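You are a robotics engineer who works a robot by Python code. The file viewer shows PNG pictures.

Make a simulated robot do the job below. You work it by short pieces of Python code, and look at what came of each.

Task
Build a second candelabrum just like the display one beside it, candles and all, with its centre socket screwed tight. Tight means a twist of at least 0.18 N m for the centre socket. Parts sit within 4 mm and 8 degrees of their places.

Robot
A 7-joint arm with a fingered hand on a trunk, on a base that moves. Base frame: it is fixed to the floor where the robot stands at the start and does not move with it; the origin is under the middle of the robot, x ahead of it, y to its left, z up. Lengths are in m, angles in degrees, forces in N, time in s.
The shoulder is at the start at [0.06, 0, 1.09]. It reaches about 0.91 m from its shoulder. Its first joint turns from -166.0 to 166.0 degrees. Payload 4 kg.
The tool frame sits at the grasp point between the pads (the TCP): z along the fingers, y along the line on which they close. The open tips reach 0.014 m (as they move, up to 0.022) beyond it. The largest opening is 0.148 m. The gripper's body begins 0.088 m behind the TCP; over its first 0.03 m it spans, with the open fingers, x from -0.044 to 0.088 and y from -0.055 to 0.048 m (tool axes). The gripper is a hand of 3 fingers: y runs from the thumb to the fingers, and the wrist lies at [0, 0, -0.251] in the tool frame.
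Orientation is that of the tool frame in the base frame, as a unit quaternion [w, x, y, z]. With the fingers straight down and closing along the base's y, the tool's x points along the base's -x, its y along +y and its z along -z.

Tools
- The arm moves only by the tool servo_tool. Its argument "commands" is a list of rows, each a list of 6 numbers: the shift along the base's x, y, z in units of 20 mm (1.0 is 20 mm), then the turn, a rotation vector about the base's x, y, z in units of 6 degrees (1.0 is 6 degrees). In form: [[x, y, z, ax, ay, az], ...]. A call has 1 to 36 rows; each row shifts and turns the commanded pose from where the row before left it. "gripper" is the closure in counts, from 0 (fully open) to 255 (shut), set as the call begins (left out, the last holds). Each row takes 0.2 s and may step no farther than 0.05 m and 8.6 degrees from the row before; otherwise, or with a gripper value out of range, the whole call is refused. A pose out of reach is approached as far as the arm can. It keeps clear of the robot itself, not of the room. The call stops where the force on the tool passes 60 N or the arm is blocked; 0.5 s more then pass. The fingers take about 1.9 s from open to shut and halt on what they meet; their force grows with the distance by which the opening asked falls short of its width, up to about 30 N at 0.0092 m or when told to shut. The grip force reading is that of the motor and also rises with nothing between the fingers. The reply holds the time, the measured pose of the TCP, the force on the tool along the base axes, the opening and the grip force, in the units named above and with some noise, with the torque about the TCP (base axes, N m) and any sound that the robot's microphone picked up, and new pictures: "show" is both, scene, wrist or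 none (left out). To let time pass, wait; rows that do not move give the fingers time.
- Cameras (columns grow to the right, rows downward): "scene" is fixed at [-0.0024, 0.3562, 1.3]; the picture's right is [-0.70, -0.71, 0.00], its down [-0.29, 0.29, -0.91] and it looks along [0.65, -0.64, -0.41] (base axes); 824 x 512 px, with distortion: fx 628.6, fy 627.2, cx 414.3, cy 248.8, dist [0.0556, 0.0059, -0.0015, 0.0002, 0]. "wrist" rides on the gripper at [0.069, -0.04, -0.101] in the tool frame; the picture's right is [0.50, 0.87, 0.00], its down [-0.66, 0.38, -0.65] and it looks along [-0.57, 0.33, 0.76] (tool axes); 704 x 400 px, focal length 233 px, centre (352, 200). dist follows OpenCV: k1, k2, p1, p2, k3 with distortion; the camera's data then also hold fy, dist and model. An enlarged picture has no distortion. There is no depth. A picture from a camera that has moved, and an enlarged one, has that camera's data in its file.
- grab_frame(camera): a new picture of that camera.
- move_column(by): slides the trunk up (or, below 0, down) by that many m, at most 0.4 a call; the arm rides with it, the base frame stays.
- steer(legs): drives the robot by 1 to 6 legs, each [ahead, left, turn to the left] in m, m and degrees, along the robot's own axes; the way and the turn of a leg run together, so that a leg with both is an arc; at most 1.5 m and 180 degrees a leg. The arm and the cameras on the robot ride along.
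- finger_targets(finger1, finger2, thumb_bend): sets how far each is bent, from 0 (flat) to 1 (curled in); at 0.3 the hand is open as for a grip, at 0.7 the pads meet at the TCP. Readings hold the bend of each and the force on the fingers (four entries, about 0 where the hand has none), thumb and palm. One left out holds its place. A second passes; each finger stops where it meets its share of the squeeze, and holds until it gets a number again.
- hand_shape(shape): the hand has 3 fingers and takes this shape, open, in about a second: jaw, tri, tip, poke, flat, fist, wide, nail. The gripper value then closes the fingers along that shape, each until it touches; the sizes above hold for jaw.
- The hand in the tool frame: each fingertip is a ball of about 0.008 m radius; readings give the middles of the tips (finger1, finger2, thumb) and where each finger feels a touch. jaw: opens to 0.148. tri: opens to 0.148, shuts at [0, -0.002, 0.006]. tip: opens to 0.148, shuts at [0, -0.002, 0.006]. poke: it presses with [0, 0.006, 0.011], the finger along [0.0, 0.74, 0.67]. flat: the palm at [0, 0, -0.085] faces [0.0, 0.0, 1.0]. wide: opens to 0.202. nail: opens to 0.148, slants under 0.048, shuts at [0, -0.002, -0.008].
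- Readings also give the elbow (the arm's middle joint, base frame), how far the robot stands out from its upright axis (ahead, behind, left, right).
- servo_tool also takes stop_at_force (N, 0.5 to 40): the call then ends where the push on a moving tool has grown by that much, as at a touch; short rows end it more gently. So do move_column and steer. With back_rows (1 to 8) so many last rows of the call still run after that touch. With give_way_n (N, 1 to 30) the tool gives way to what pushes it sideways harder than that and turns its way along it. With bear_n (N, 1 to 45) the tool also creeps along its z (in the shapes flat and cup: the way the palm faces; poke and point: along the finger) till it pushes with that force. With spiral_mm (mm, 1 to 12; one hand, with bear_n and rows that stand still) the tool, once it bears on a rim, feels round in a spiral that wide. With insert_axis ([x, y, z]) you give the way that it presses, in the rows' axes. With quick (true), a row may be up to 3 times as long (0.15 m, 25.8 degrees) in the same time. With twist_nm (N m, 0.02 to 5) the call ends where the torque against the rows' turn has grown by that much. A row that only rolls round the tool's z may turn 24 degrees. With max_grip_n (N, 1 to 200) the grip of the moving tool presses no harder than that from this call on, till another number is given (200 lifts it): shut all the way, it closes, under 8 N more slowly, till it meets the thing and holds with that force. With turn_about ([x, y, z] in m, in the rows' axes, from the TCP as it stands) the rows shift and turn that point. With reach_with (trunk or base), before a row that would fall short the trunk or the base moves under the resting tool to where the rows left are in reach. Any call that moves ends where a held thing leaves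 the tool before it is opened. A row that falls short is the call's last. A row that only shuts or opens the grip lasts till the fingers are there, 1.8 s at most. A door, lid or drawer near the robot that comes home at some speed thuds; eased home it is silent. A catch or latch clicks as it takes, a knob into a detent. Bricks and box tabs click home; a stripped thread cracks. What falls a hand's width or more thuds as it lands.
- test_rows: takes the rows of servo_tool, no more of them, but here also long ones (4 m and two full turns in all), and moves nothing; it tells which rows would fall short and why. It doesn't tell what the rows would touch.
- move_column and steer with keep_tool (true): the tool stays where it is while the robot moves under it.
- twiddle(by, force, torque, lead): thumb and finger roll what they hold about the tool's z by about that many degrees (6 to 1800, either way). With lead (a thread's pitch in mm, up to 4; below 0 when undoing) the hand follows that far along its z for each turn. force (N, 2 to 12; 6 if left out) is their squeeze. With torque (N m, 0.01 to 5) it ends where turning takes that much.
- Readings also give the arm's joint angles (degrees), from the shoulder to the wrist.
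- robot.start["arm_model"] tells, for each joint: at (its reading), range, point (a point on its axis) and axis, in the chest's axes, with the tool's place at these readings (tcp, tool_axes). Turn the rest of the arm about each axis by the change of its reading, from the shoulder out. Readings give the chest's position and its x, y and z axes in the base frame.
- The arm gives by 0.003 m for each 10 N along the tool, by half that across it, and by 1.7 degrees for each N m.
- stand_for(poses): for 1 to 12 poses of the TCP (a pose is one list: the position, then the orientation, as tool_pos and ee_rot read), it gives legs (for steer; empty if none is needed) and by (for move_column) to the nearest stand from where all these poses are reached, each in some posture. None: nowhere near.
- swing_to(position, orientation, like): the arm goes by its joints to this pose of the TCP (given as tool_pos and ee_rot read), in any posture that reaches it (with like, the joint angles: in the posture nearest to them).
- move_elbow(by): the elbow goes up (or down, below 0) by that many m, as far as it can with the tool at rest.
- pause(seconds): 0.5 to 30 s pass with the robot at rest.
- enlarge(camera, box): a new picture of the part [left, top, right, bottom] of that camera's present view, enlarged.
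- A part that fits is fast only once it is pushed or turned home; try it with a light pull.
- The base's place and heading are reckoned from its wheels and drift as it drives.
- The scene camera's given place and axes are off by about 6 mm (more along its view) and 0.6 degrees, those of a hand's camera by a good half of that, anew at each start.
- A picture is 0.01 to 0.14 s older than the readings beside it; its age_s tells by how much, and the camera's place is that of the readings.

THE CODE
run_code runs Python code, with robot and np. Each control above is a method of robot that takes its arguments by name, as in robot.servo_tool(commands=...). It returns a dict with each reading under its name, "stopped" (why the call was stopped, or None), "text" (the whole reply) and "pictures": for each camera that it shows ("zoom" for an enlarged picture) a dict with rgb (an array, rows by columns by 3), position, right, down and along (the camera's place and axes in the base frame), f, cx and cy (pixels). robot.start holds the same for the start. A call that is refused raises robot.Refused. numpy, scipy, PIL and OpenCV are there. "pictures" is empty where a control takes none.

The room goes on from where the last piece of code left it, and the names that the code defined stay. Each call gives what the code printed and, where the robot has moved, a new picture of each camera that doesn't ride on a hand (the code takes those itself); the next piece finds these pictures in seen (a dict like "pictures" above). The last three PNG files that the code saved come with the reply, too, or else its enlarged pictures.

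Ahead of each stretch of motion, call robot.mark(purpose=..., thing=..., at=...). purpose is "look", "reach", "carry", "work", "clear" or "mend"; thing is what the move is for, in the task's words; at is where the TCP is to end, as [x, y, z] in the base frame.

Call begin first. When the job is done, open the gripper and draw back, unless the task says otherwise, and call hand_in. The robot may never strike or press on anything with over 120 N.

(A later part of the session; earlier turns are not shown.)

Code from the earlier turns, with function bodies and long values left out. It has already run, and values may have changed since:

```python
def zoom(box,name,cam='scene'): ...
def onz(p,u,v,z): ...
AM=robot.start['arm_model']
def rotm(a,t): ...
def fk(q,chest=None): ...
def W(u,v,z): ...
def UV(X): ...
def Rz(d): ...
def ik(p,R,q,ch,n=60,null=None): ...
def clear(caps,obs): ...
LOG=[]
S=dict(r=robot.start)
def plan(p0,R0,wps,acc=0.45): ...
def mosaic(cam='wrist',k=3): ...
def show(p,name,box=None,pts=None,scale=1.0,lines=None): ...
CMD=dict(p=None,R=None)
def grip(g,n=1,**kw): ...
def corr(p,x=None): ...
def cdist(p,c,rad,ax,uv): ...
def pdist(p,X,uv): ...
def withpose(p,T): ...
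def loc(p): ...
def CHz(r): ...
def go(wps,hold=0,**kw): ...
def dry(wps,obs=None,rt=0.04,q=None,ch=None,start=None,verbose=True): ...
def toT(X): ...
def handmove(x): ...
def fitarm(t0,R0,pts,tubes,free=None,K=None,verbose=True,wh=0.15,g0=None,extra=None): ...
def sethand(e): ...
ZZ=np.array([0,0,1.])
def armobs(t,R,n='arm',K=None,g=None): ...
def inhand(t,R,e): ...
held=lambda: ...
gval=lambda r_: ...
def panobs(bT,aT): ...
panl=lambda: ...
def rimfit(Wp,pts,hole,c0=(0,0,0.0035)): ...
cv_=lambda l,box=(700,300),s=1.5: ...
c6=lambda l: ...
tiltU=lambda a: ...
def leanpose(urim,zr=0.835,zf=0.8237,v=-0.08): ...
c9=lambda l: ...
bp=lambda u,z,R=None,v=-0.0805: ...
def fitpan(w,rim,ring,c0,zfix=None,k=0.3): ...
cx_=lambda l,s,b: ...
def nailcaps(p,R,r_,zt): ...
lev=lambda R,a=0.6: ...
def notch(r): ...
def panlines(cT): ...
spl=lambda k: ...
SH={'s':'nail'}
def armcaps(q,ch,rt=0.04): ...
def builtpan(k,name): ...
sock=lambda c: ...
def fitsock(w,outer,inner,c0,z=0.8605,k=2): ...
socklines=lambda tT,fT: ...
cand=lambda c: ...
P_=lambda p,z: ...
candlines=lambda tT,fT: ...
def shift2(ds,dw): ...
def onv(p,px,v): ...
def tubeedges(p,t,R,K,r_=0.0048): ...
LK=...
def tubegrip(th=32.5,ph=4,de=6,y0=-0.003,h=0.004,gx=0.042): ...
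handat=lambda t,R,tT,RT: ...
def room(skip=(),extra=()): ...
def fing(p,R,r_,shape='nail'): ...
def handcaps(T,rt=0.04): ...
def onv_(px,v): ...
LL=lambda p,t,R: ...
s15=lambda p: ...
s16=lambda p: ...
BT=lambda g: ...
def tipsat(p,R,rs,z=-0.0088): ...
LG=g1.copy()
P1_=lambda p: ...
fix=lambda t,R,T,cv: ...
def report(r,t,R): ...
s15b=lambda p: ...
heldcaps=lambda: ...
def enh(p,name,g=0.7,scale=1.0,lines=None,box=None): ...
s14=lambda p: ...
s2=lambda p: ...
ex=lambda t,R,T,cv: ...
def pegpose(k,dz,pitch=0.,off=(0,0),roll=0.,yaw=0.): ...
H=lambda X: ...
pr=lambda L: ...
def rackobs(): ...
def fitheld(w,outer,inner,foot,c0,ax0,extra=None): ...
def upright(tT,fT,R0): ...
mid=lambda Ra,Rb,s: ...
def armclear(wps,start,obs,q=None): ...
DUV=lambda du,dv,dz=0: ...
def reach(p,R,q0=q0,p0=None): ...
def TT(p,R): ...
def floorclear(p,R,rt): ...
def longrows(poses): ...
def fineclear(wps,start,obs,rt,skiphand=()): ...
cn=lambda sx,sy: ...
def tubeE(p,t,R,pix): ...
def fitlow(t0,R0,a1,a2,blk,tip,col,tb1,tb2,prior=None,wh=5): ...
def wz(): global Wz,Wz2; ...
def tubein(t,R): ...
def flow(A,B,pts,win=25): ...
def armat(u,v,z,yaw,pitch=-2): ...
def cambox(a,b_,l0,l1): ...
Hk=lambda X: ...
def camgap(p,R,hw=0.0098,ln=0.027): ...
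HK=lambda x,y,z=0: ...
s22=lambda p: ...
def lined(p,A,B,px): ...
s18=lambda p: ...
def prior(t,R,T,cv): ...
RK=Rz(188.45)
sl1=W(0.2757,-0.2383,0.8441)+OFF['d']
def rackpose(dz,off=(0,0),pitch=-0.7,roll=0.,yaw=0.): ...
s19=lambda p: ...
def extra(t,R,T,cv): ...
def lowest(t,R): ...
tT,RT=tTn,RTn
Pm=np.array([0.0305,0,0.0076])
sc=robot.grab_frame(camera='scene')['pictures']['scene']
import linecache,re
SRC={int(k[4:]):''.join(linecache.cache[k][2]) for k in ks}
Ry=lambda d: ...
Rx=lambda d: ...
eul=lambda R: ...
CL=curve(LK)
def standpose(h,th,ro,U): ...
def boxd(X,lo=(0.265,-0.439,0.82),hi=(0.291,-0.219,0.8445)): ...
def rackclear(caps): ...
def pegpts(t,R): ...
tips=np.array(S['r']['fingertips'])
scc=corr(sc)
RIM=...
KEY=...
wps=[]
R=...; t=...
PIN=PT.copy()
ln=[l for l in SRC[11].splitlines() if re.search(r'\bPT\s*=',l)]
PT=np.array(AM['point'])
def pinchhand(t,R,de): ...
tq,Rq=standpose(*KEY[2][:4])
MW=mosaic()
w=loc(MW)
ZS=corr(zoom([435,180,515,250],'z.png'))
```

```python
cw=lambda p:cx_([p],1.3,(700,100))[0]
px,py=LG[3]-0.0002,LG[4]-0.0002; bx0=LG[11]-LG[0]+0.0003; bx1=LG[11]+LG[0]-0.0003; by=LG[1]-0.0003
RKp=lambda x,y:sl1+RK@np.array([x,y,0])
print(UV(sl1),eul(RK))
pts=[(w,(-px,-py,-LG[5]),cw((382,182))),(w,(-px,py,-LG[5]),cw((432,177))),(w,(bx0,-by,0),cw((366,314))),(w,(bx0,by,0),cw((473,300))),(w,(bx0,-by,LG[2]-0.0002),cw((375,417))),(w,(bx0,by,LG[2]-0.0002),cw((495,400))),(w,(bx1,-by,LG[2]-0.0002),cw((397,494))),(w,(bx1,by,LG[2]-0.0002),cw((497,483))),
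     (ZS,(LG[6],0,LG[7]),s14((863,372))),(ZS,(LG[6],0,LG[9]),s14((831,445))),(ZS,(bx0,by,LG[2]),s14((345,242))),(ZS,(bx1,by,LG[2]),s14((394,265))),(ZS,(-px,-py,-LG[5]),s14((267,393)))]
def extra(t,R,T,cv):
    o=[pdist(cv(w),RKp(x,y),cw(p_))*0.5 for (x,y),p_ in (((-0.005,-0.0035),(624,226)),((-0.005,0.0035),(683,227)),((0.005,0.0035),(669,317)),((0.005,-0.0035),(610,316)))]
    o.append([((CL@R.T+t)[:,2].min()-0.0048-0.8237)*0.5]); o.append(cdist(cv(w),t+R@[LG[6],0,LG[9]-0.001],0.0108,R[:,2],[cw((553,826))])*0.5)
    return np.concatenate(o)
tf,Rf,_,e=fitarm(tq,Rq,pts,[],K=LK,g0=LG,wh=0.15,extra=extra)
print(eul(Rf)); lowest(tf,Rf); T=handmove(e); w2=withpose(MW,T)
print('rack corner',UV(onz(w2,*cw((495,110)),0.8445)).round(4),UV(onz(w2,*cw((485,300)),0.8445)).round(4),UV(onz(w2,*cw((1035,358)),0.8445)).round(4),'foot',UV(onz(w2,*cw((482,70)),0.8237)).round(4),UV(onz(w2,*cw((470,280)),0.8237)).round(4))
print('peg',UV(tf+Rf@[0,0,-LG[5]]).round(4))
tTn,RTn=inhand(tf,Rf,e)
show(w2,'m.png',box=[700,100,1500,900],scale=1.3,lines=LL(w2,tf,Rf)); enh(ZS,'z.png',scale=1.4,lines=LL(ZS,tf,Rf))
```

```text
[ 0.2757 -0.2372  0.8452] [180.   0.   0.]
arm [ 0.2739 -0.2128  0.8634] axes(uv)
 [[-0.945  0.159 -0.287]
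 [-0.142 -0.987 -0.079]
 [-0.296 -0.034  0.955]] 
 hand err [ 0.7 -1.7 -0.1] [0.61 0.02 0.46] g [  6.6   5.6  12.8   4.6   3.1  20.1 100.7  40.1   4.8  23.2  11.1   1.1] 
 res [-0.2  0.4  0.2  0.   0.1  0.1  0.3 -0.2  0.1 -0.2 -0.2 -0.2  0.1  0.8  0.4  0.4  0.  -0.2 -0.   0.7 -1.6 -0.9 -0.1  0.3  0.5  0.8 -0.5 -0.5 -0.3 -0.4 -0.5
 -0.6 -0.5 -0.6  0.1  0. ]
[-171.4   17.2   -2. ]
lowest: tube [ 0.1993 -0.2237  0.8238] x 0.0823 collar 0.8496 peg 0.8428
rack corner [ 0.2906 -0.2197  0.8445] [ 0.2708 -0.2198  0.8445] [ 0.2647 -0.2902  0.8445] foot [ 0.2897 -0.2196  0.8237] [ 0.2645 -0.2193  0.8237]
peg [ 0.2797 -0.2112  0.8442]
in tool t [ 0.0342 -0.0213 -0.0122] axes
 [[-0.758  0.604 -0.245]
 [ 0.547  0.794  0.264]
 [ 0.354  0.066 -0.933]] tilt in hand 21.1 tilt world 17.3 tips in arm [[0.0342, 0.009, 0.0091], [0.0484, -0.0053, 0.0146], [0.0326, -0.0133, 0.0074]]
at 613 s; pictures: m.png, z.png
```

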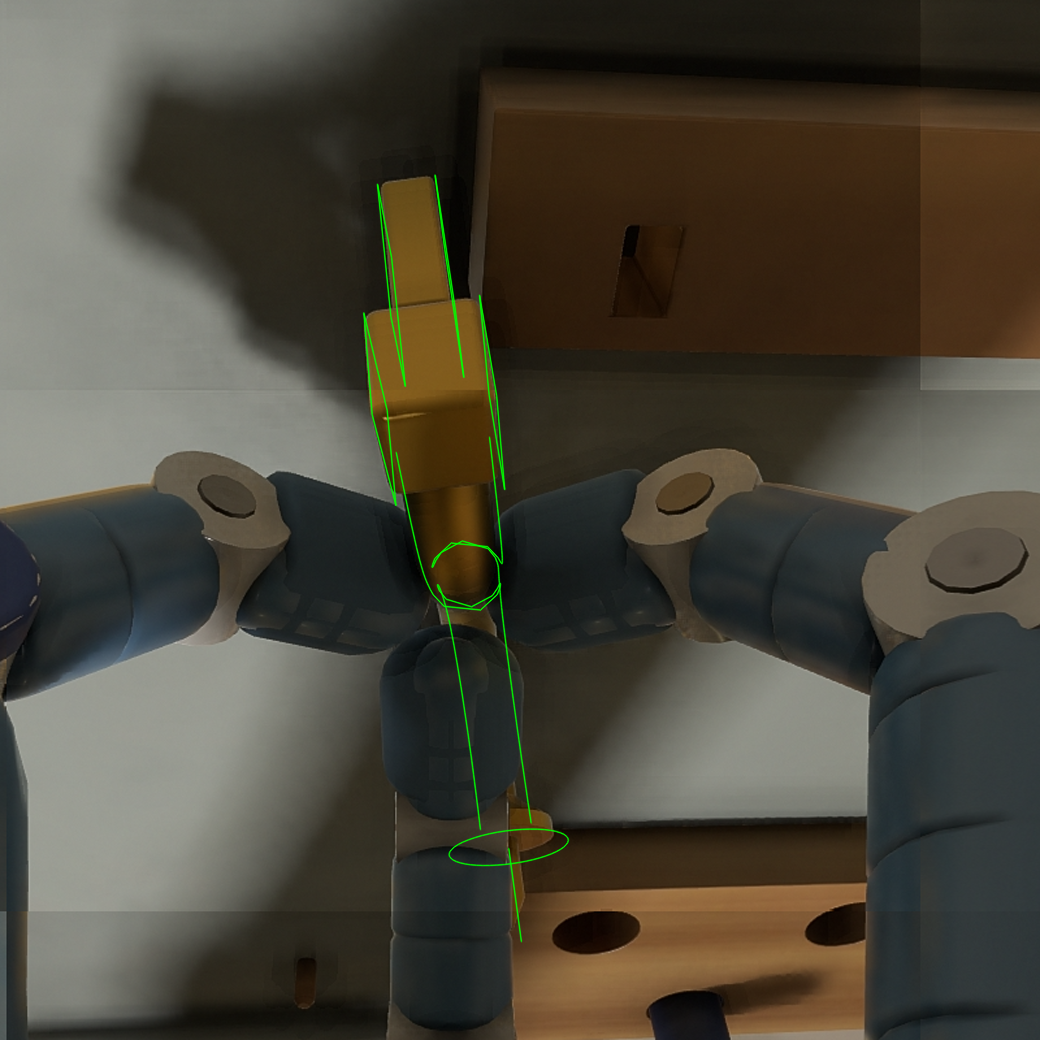

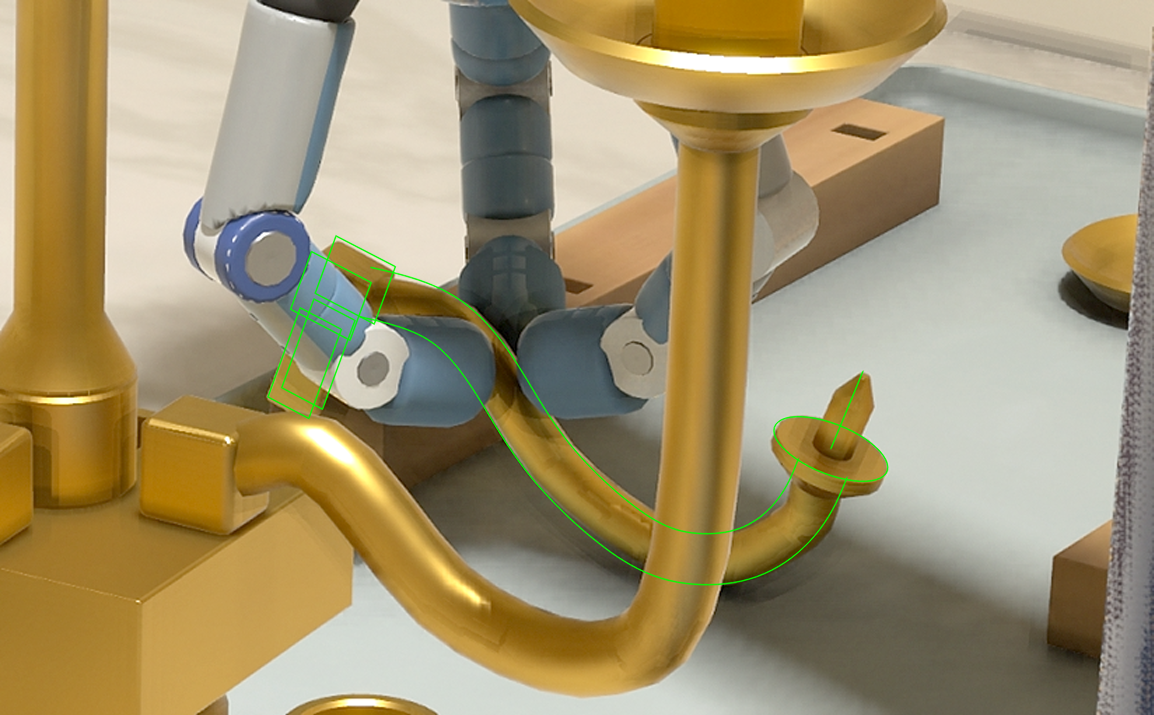

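```python
tT,RT=tTn,RTn; sethand(e); t0,R0=held(); Pm=np.array([0.0325,0,0.0064]); PIN=toT(t0+R0@Pm); tips=np.array(S['r']['fingertips'])
KEY=[(188.6,8,-3.5,(0.1990,-0.2228),4.5),(188.6,2.5,-5,(0.1995,-0.2222),7)]
wps=[]
for h,th,ro,U,de in KEY:
    t,R=standpose(h,th,ro,U); p,Rh=pinchhand(t,R,de); f2=p+Rh@tips[1]; wps.append((p,Rh,0.018,0.003))
    print(h,th,'P',UV(t+R@Pm).round(4),'peg',UV(t+R@[0,0,-LG[5]]).round(4),'block v',round(min(UV(x)[1] for x in pegpts(t,R) if x[2]<0.846),4),'f2-tube %.1f'%(1e3*np.linalg.norm(CL@R.T+t-f2,axis=1).min()),'fing-rack',rackclear(fing(p,Rh,0.021)))
r=go(wps,stop_at_force=2.5)
tq,Rq=standpose(*KEY[-1][:4])
MW=mosaic(); w=loc(MW); show(w,'m.png',box=[700,100,1500,900],scale=1.3,lines=LL(w,tq,Rq))
ZS=corr(zoom([435,180,515,250],'z.png')); enh(ZS,'z.png',scale=1.4,lines=LL(ZS,tq,Rq))
```

```text
188.6 8 P [ 0.2416 -0.2175  0.8529] peg [ 0.2768 -0.2105  0.8312] block v -0.2151 f2-tube 15.8 fing-rack (np.float64(0.0078), 'f1m')
188.6 2.5 P [ 0.2421 -0.2174  0.8487] peg [ 0.275  -0.2101  0.8237] block v -0.2185 f2-tube 15.4 fing-rack (np.float64(0.0027), 'f1m')
t 616.5 stop  | uv [ 0.2351 -0.2145  0.8459] F [0.5, -0.6, -0.2] T [0.01, 0.01, 0.0] gap 0.0086 grip 2.0 ff [2.3, 0.0, 2.3, 0.0] 
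  q [27.0, 87.1, 79.5, 28.6, 94.0, -96.3, -91.3] tips [[0.0115, 0.007, -0.008], [-0.0087, 0.006, -0.0087], [-0.0004, -0.012, -0.0084]] touch [[0.0092, 0.0005, -0.0042], None, [0.0055, -0.0067, -0.0034]]
  cmd-meas mm [-2.1 -1.4 -3.3] deg [-1.05 -0.71  1.02]
at 617 s; pictures: scene, m.png, z.png
```

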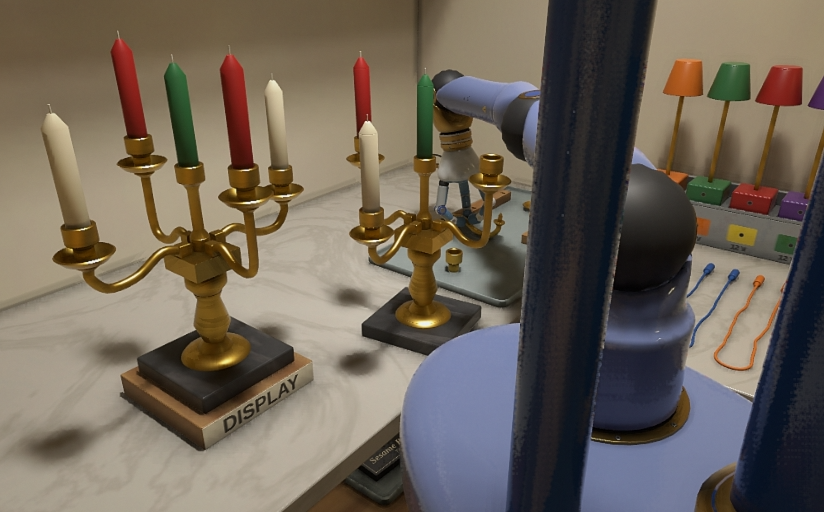

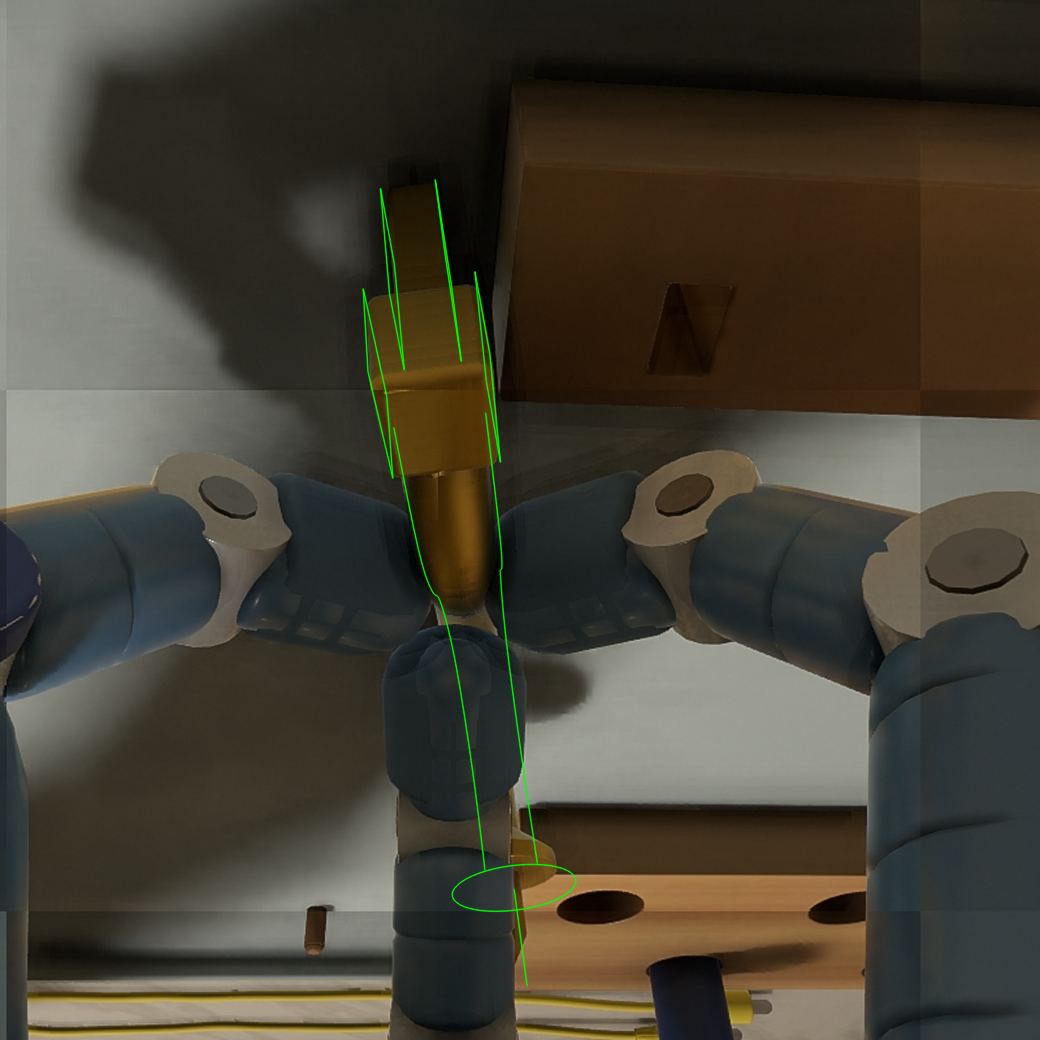

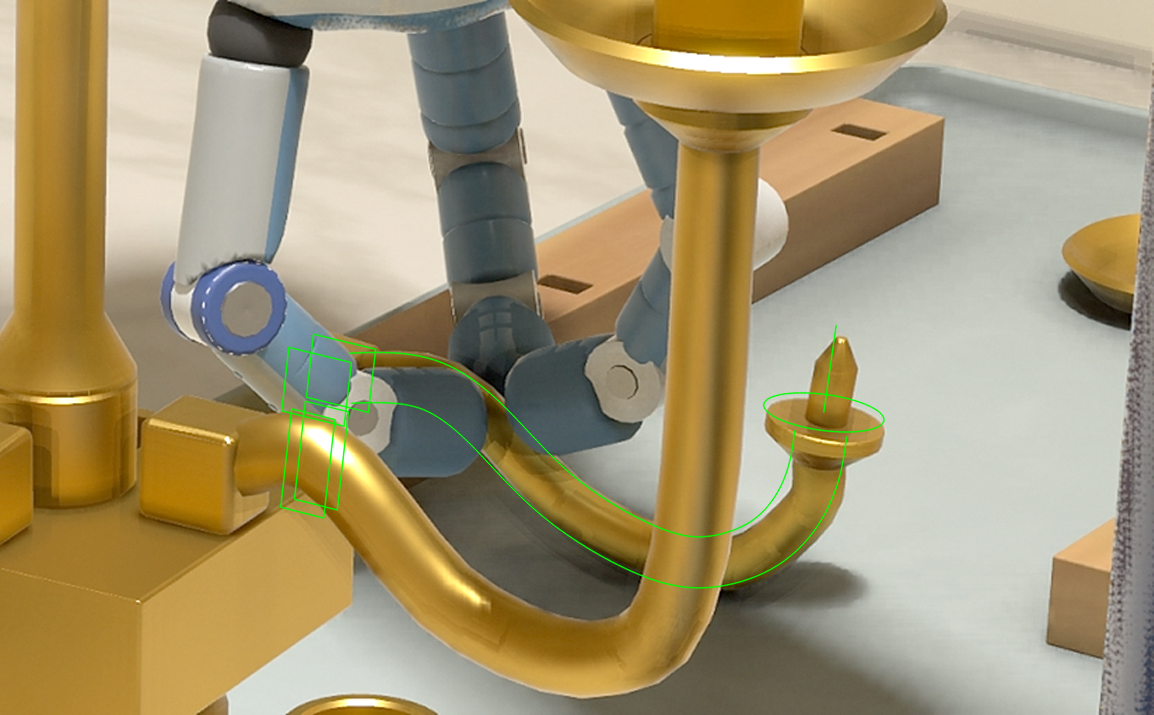

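```python
Wz=robot.enlarge(camera='wrist',box=[305,60,425,155])['pictures']['zoom']; enh(loc(Wz),'m.png',g=0.55,scale=2.4); print(Wz['rgb'].shape)
Zs=corr(zoom([485,208,510,233],'z.png')); enh(Zs,'z.png',scale=1.4)
```

```text
(400, 704, 3)
at 617 s; pictures: m.png, z.png
```

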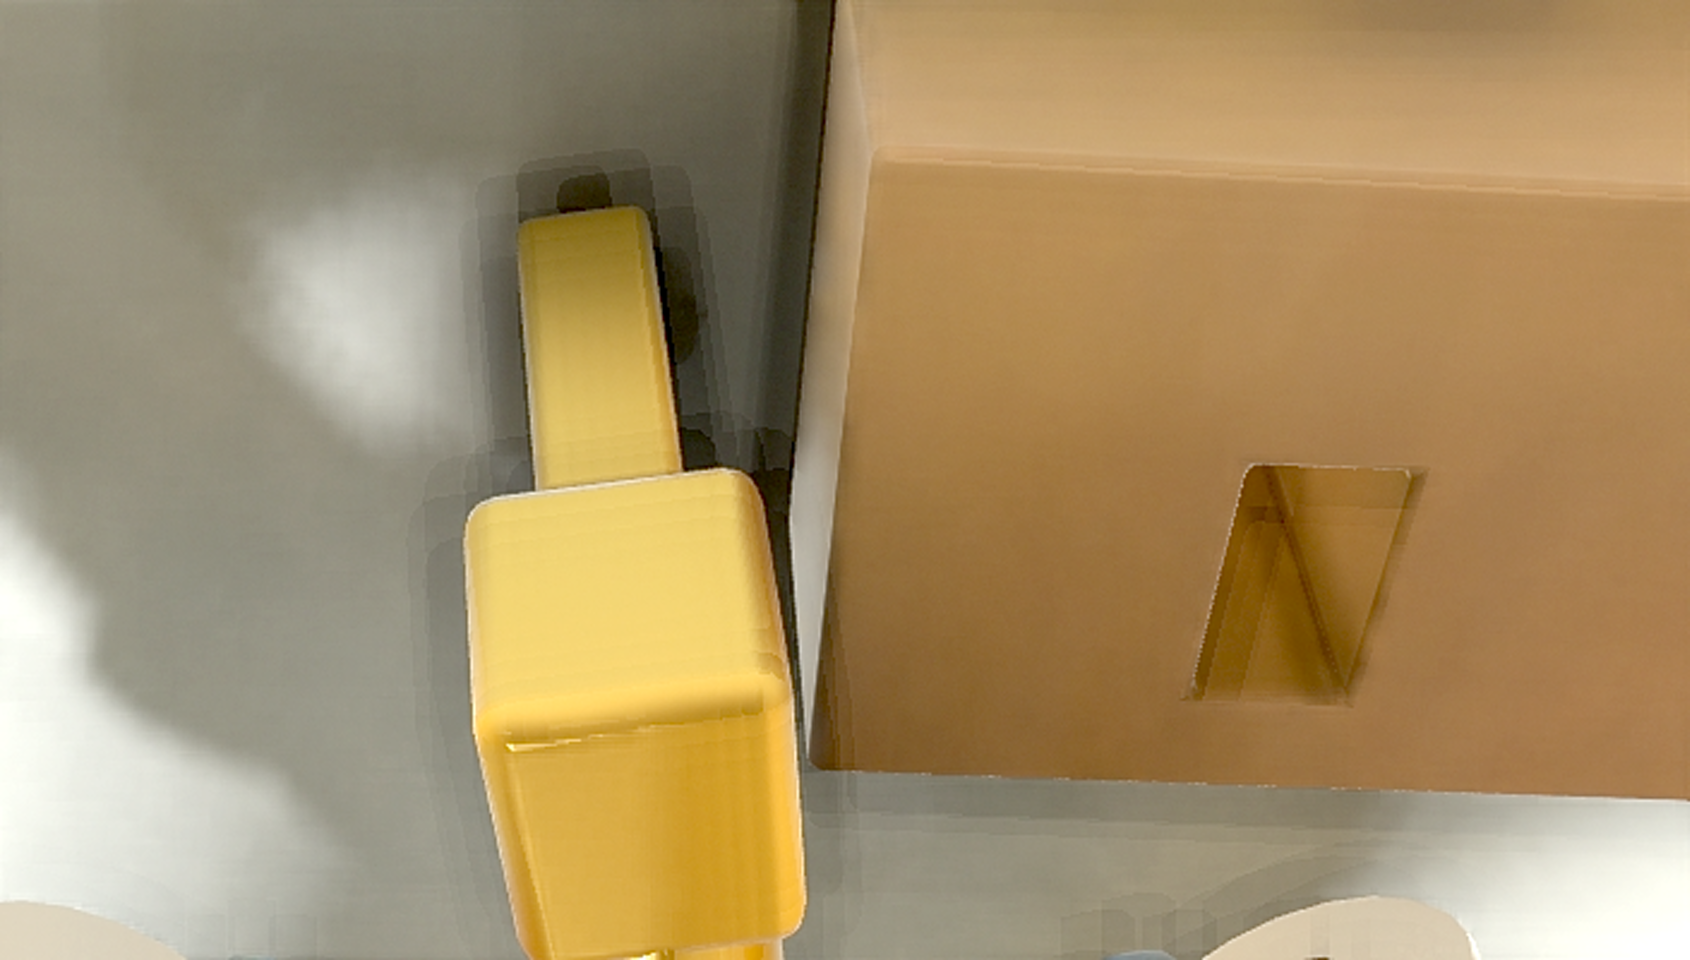

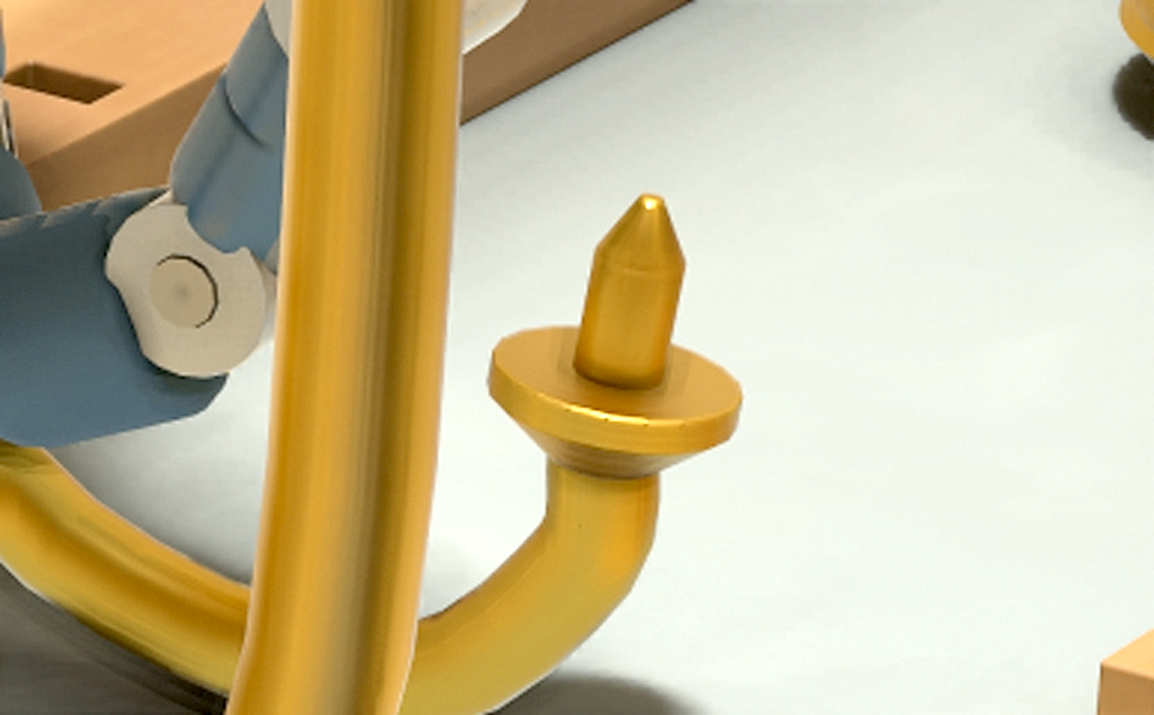

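```python
s24=lambda p:np.array(p,float)/2.4; a1=loc(Wz)
pts=[(a1,(-px,-py,-LG[5]),s24((519,221))),(a1,(-px,py,-LG[5]),s24((646,207))),(a1,(bx0,-by,0),s24((467,506))),(a1,(bx0,by,0),s24((752,468))),(a1,(bx0,-by,LG[2]-0.0003),s24((482,728))),(a1,(bx0,by,LG[2]-0.0003),s24((785,688))),(a1,(bx1,by,LG[2]-0.0003),s24((804,928))),
     (Zs,(LG[6],0,LG[7]),s14((650,196))),(Zs,(LG[6],0,LG[9]),s14((619,372)))]
def extra(t,R,T,cv):
    o=[pdist(cv(a1),RKp(x,y),s24(p_))*0.5 for (x,y),p_ in (((-0.005,-0.0035),(1249,463)),((-0.005,0.0035),(1420,468)),((0.005,0.0035),(1351,705)),((0.005,-0.0035),(1188,699)))]
    o.append(cdist(Zs,t+R@[LG[6],0,LG[9]],0.0108,R[:,2],s14([(493,355),(540,328),(700,355),(742,395),(700,420),(600,414),(520,385)]))*0.7)
    o.append(cdist(cv(w),t+R@[LG[6],0,LG[9]-0.001],0.0108,R[:,2],[cw((556,860))])*0.5)
    o.append([lined(cv(a1),t+R@[-px,-py,-0.02],t+R@[-px,-py,0],s24((536,485))),lined(cv(a1),t+R@[0,py+0.0002,-0.02],t+R@[0,py+0.0002,0],s24((682,465)))*0.3])
    o.append([lined(cv(a1),W(0.2906,-0.2197,0.8445),W(0.265,-0.2197,0.8445),s24(p_))*0.5 for p_ in ((872,155),(812,762))]); o.append([lined(cv(a1),W(0.2906,-0.2197,0.8237),W(0.265,-0.2197,0.8237),s24(p_))*0.5 for p_ in ((834,5),(790,510))])
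    return np.concatenate(o)
tf,Rf,_,e=fitarm(tq,Rq,pts,[],K=LK,g0=LG,wh=0.15,extra=extra)
print(eul(Rf)); lowest(tf,Rf); print('peg',UV(tf+Rf@[0,0,-LG[5]]).round(4),'block v',round(min(UV(x)[1] for x in pegpts(tf,Rf) if x[2]<0.847),4))
# the lean read directly against the rack's upright corner in the same picture
w2=withpose(Wz,handmove(e)); enh(w2,'m.png',g=0.55,scale=2.0,lines=LL(w2,tf,Rf)+[np.array([W(0.2906,-0.2197,0.8237),W(0.2906,-0.2197,0.8445),W(0.265,-0.2197,0.8445),W(0.265,-0.2197,0.8237)])]); enh(Zs,'z.png',scale=1.2,lines=LL(Zs,tf,Rf))
```

```text
arm [ 0.2738 -0.2114  0.8448] axes(uv)
 [[-0.986  0.155 -0.056]
 [-0.15  -0.985 -0.081]
 [-0.068 -0.071  0.995]] 
 hand err [-0.9  0.8 -0.5] [-0.09 -0.01  0.01] g [  6.6   5.6  12.8   4.6   3.1  20.1 100.7  40.1   4.8  23.2  11.1   1.1] 
 res [-0.1  0.1  0.2 -0.1  0.1 -0.1 -0.2 -0.2 -0.  -0.1 -0.1 -0.2  0.2  0.6 -0.1 -0.4  0.   0.3 -0.4  0.  -0.1  0.1 -0.1 -0.1 -0.3 -0.1  0.2  0.3  0.  -0.1  0.2
  0.1 -0.1 -0.   0.1 -0.1 -0.2 -0.2 -0.3 -0.3]
[-171.3    3.9   -4.1]
lowest: tube [ 0.1985 -0.222   0.8229] x 0.077 collar 0.857 peg 0.8244
peg [ 0.2749 -0.2097  0.8247] block v -0.218
at 617 s; pictures: m.png, z.png
```

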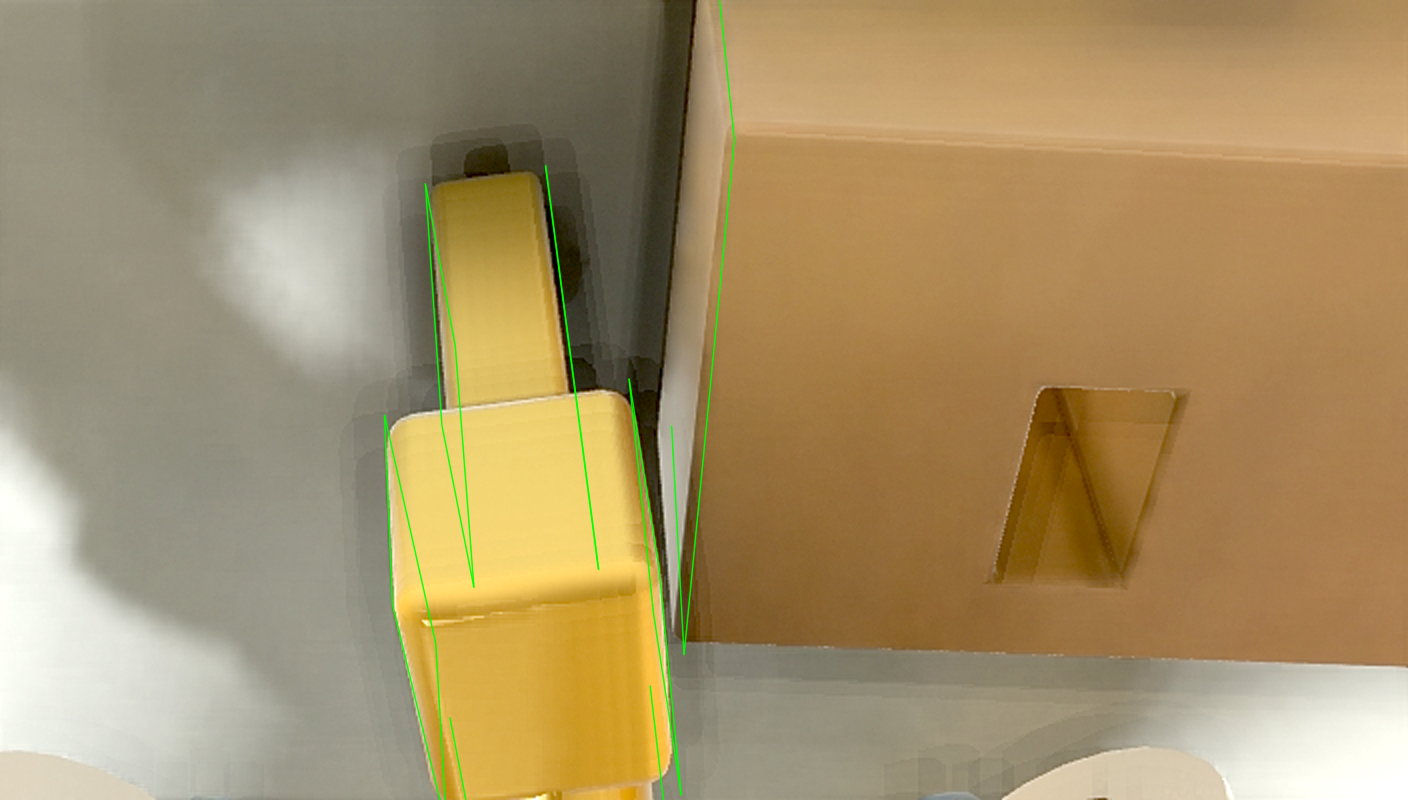

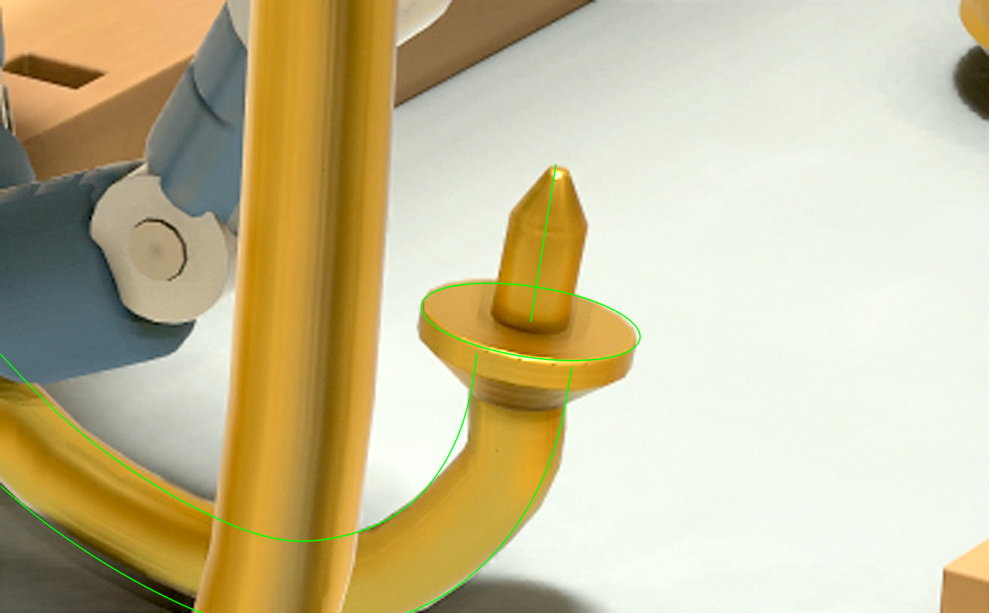

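```python
tT,RT=inhand(tf,Rf,e); sethand(e)
r=go([(CMD['p']+DUV(0,-0.0014,-0.0007),CMD['R'],0.005)],stop_at_force=2.5)
r=grip(gval(0.0205),n=2)
MW=mosaic(); w=loc(MW); show(w,'m.png',box=[700,100,1500,900],scale=1.3,lines=LL(w,tf,Rf))
ZS=corr(zoom([435,180,515,250],'z.png')); enh(ZS,'z.png',scale=1.4,lines=LL(ZS,tf,Rf))
```

```text
in tool t [ 0.0345 -0.0214 -0.0098] axes
 [[-0.777  0.604 -0.178]
 [ 0.573  0.795  0.198]
 [ 0.261  0.051 -0.964]] tilt in hand 15.5 tilt world 5.6 tips in arm [[0.0346, 0.0088, 0.008], [0.0495, -0.0042, 0.0121], [0.0328, -0.0135, 0.0068]]
t 617.4 stop  | uv [ 0.2346 -0.2169  0.8462] F [0.2, -0.2, 1.6] T [-0.01, -0.02, 0.02] gap 0.0083 grip 1.9 ff [1.6, 0.1, 2.2, 0.0] 
  q [26.9, 87.2, 79.5, 27.8, 93.9, -96.2, -91.8] tips [[0.0115, 0.007, -0.008], [-0.009, 0.0044, -0.0091], [-0.0004, -0.012, -0.0084]] touch [[0.0093, 0.0012, -0.0066], None, [0.0049, -0.0068, -0.0041]]
  cmd-meas mm [-2.5  0.7 -4. ] deg [-0.88 -0.65  0.99]
t 619.0 stop  | uv [ 0.2346 -0.2169  0.8458] F [-0.09, 0.0, 0.44] T [-0.02, -0.01, 0.02] gap 0.0248 grip 0.1 ff [0.0, 0.1, 0.0, 0.0] 
  q [26.9, 87.2, 79.4, 27.8, 93.9, -96.2, -91.8] tips [[0.0186, 0.0105, -0.0068], [-0.0179, 0.0092, -0.0075], [0.0003, -0.0209, -0.0082]] touch None
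at 619 s; pictures: scene, m.png, z.png
```

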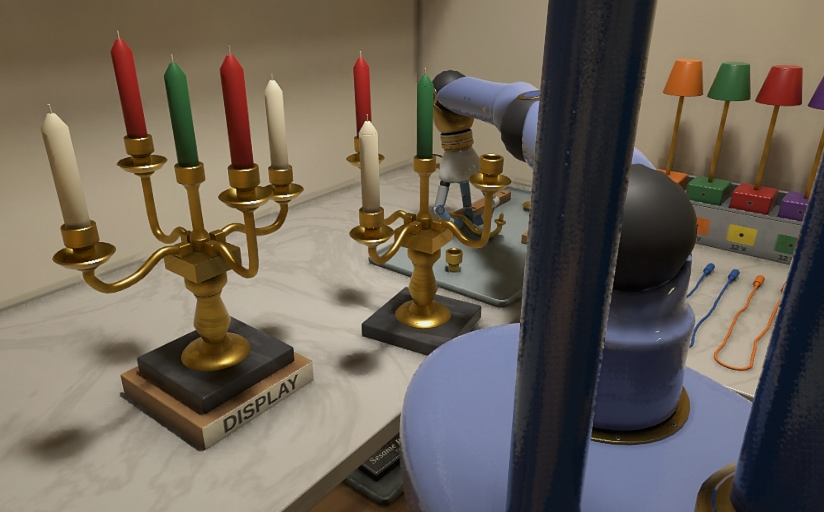

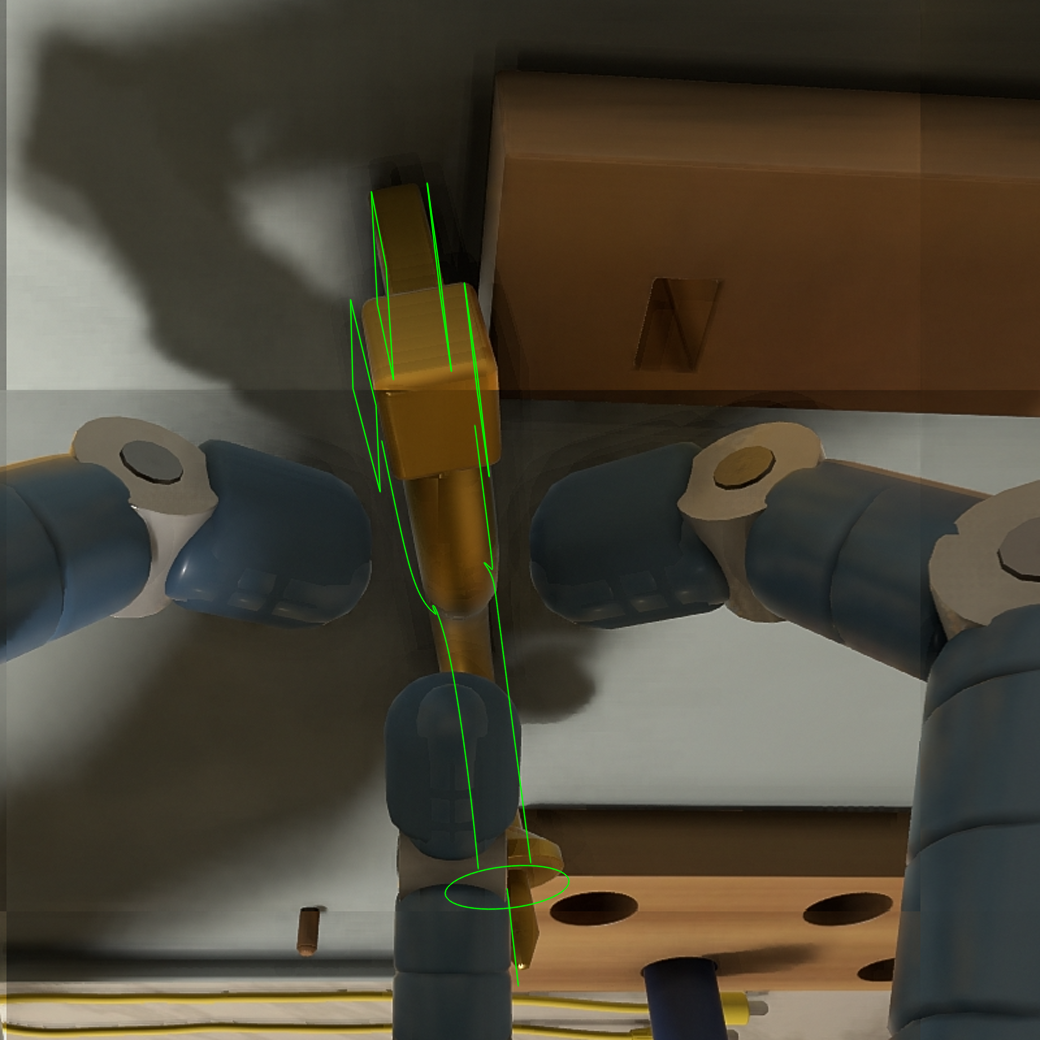

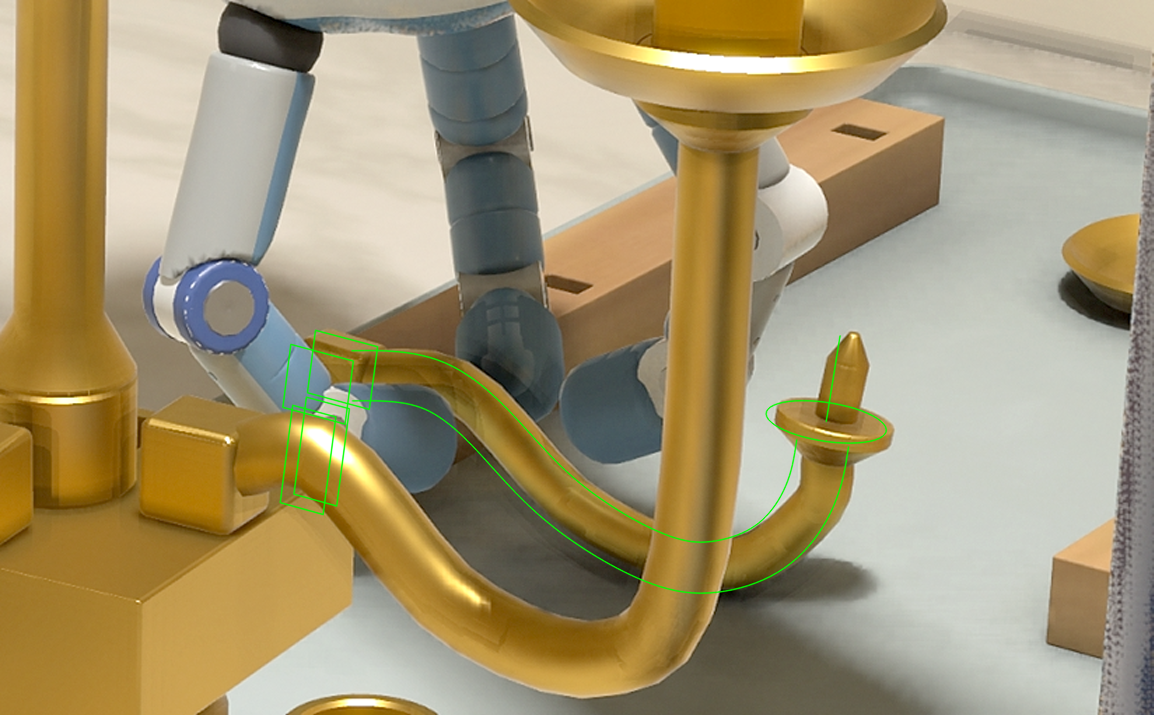

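```python
pts=[(w,(-px,-py,-LG[5]),cw((371,191))),(w,(-px,py,-LG[5]),cw((419,183))),(w,(bx0,-by,0),cw((363,303))),(w,(bx0,by,0),cw((471,283))),(w,(bx0,-by,LG[2]-0.0003),cw((378,390))),(w,(bx0,by,LG[2]-0.0003),cw((495,368))),(w,(bx1,by,LG[2]-0.0003),cw((500,460))),(w,(bx1,-by,LG[2]-0.0003),cw((402,478))),(w,(LG[6],0,LG[7]),cw((521,968))),
     (ZS,(LG[6],0,LG[7]),s14((852,333))),(ZS,(LG[6],0,LG[9]),s14((836,419)))]
def extra(t,R,T,cv):
    o=[pdist(cv(w),RKp(x,y),cw(p_))*0.5 for (x,y),p_ in (((-0.005,-0.0035),(654,278)),((-0.005,0.0035),(721,279)),((0.005,0.0035),(697,372)),((0.005,-0.0035),(635,369)))]
    o.append([((CL@R.T+t)[:,2].min()-0.0048-0.8232)*0.5]); return np.concatenate(o)
ta,Ra_,_,e=fitarm(tf,Rf@Rx(-4),pts,[],K=LK,g0=LG,wh=0.15,extra=extra); print(eul(Ra_)); lowest(ta,Ra_)
AR=np.array([[0,1,0],[1,0,0],[0,0,-1.]]); CT=np.array([0,-0.0025,0.0055]); GZ=0.0135
def risergrip(gz=GZ,tilt=0):
    A=Ry(tilt)@AR; o=np.array([LG[6],0,gz])-A@CT; return -A.T@o,A.T
tT,RT=risergrip(); pg,Rg=handat(ta,Ra_,tT,RT); print('grip',UV(pg).round(4),(Rz(-8.45)@Rg).round(2))
OBN=room(skip=('rack','arm2','arm2collar','arm2blk'))+RIM; AO=armobs(ta,Ra_,'arm2',LK,LG)+[('spike',ta+Ra_@[LG[6],0,0.023],ta+Ra_@[LG[6],0,0.038],0.004)]
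cur,Rc=CMD['p'].copy(),CMD['R'].copy()
w1=[(cur+ZZ*0.03-Rc[:,2]*0.003,Rc,0.07,0.012),(W(0.21,-0.224,0.915),mid(Rc,Rg,0.45),0.14)]
w2=[(pg-Rg[:,2]*0.052,Rg,0.07,0.008),(pg-Rg[:,2]*0.035,Rg,0.04)]
q=dry(w1,obs=OBN,rt=0.021); fineclear(w1,(cur,Rc),AO,0.0205)
SH['s']='tip'; q=dry(w2,obs=OBN,rt=0.06,start=w1[-1][:2],q=q); q=dry([(pg,Rg)],obs=OBN,rt=0.0225,start=w2[-1][:2],q=q); fineclear([(pg,Rg)],w2[-1][:2],AO,0.0235)
pR,RR=pegpose(3,0.008); pE,RE=pegpose(3,-0.02)
wc=[(pg+ZZ*0.05,Rg,0.1),(W(0.17,-0.10,1.02),mid(Rg,RR,0.6),0.2),(pR+ZZ*0.02+DUV(0.004,-0.02,0),RR,0.2),(pR,RR,0.08),(pE,RE,0.02)]
q=dry(wc,obs=OBN,rt=0.011,start=(pg,Rg),q=q); print('camgap',camgap(pR,RR),camgap(pE,RE)); SH['s']='nail'
```

```text
arm [ 0.2726 -0.2119  0.8451] axes(uv)
 [[-0.988  0.144 -0.046]
 [-0.136 -0.978 -0.158]
 [-0.068 -0.15   0.986]] 
 hand err [-0.2 -0.2  2.7] [0.08 0.55 0.71] g [  6.6   5.6  12.8   4.6   3.1  20.1 100.7  40.1   4.8  23.2  11.1   1.1] 
 res [-0.1  0.3  0.2  0.2  0.3 -0.2 -0.  -0.   0.2 -0.5 -0.2 -0.2 -0.1  0.4 -0.3  0.4  0.4  0.2 -0.2  0.1 -0.3  0.4 -0.2 -0.2 -0.  -0.1 -0.2 -0.4 -0.3 -0.4  0.1]
[-172.2    3.9   -8.7]
lowest: tube [ 0.197  -0.2204  0.8234] x 0.077 collar 0.8565 peg 0.825
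grip [ 0.1697 -0.2289  0.8569] [[ 0.14 -0.99  0.05]
 [-0.98 -0.14  0.16]
 [-0.15 -0.07 -0.99]]
rows 9 ikerr 0.0000 clear 0.0016 ('upper', 'Asock') q_end [  32.   82.   84.   28.  100. -102.  -71.] elbow [-0.013 -0.042  1.133] margin [132.  31.  63.  20.  64.  13.  78.] maxstep 4.0
 test: every row is in reach
  fine ((np.float64(0.0038), 'f1', 'arm2'), [0.232, -0.216, 0.853])
rows 17 ikerr 0.0000 clear 0.0268 ('f1', 'crack') q_end [ 51.  84.  88.  52. 105. -94. -36.] elbow [-0.112 -0.09   1.123] margin [113.  34.  58.  28.  59.  13. 104.] maxstep 3.0
rows 3 ikerr 0.0000 clear 0.019 ('f1m', 'crack') q_end [ 52.  87.  87.  55. 104. -91. -34.] elbow [-0.116 -0.093  1.106] margin [112.  31.  59.  51.  59.  22. 137.] maxstep 2.0
  fine ((np.float64(0.0017), 'th', 'arm2collar'), [0.169, -0.23, 0.864])
rows 27 ikerr 0.0000 clear 0.0309 ('f1', 'crack') q_end [  66.   76.  107.  112.  109. -100.  -74.] elbow [-0.196 -0.093  1.181] margin [98. 32. 37. 35. 52. 11. 94.] maxstep 4.0
camgap 88.0 88.0
at 619 s; pictures: scene
```

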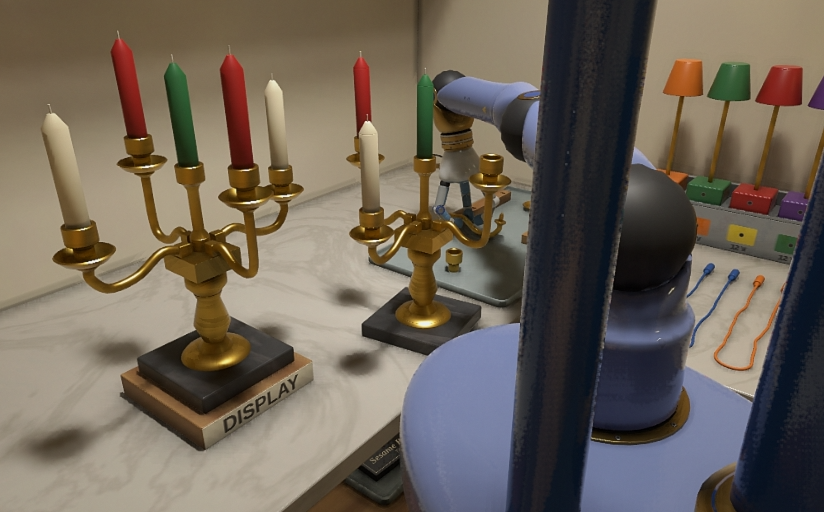

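```python
qn=np.array(S['r']['joint angles']); print('now',clear(armcaps(qn,CHz(S['r']))[:2],OBN),UV(S['r']['elbow']))
for r_,p_,R_ in LOG[-4:]: print(r_['time_s'],clear(armcaps(np.array(r_['joint angles']),CHz(r_))[:2],OBN))
w1=[(cur+ZZ*0.026+DUV(-0.003,-0.001),Ry(0)@rotm(Ra_[:,1],np.radians(5))@Rc,0.06,0.01),(W(0.205,-0.224,0.915),mid(Rc,Rg,0.6),0.14)]
q=dry(w1,obs=OBN,rt=0.021); fineclear(w1,(cur,Rc),AO,0.0205)
qq=qn.copy()
for p_,R_ in plan(cur,Rc,w1):
    qq,e_=ik(p_,R_,qq,CHz(S['r'])); print(clear(armcaps(qq,CHz(S['r']))[:2],OBN),qq.round(0))
Zq=zoom([455,135,545,215],'z.png')
```

```text
now (np.float64(0.0092), 'upper', 'Apan') [ 0.0135 -0.0234  1.0984]
613.0 (np.float64(0.0573), 'upper', 'Apan')
616.5 (np.float64(0.0098), 'upper', 'Apan')
617.4 (np.float64(0.0092), 'upper', 'Apan')
619.0 (np.float64(0.0092), 'upper', 'Apan')
rows 11 ikerr 0.0000 clear 0.012 ('f1m', 'arack') q_end [  36.   82.   85.   34.  102. -101.  -61.] elbow [-0.033 -0.054  1.135] margin [128.  31.  62.  29.  62.  14.  82.] maxstep 5.0
 test: every row is in reach
  fine ((np.float64(0.004), 'f1', 'arm2'), [0.231, -0.216, 0.851])
(np.float64(0.018), 'upper', 'Apan') [ 29.  87.  80.  31.  95. -96. -90.]
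(np.float64(0.0314), 'upper', 'Apan') [ 32.  86.  82.  36.  96. -96. -88.]
(np.float64(0.0392), 'upper', 'Apan') [ 34.  85.  82.  38.  97. -95. -86.]
(np.float64(0.0411), 'upper', 'Apan') [ 34.  85.  83.  38.  97. -96. -83.]
(np.float64(0.0422), 'upper', 'Asock') [ 35.  84.  83.  37.  98. -97. -80.]
(np.float64(0.0433), 'upper', 'Asock') [ 35.  84.  84.  36.  99. -98. -77.]
(np.float64(0.0447), 'upper', 'Asock') [ 35.  83.  84.  35.  99. -99. -73.]
(np.float64(0.0463), 'upper', 'Asock') [  35.   83.   84.   34.  100. -100.  -70.]
(np.float64(0.0483), 'upper', 'Asock') [  36.   83.   85.   34.  101. -100.  -66.]
(np.float64(0.0505), 'upper', 'Asock') [  36.   82.   85.   34.  102. -101.  -62.]
(np.float64(0.0516), 'upper', 'Asock') [  36.   82.   85.   34.  102. -101.  -61.]
at 619 s; pictures: scene, z.png
```

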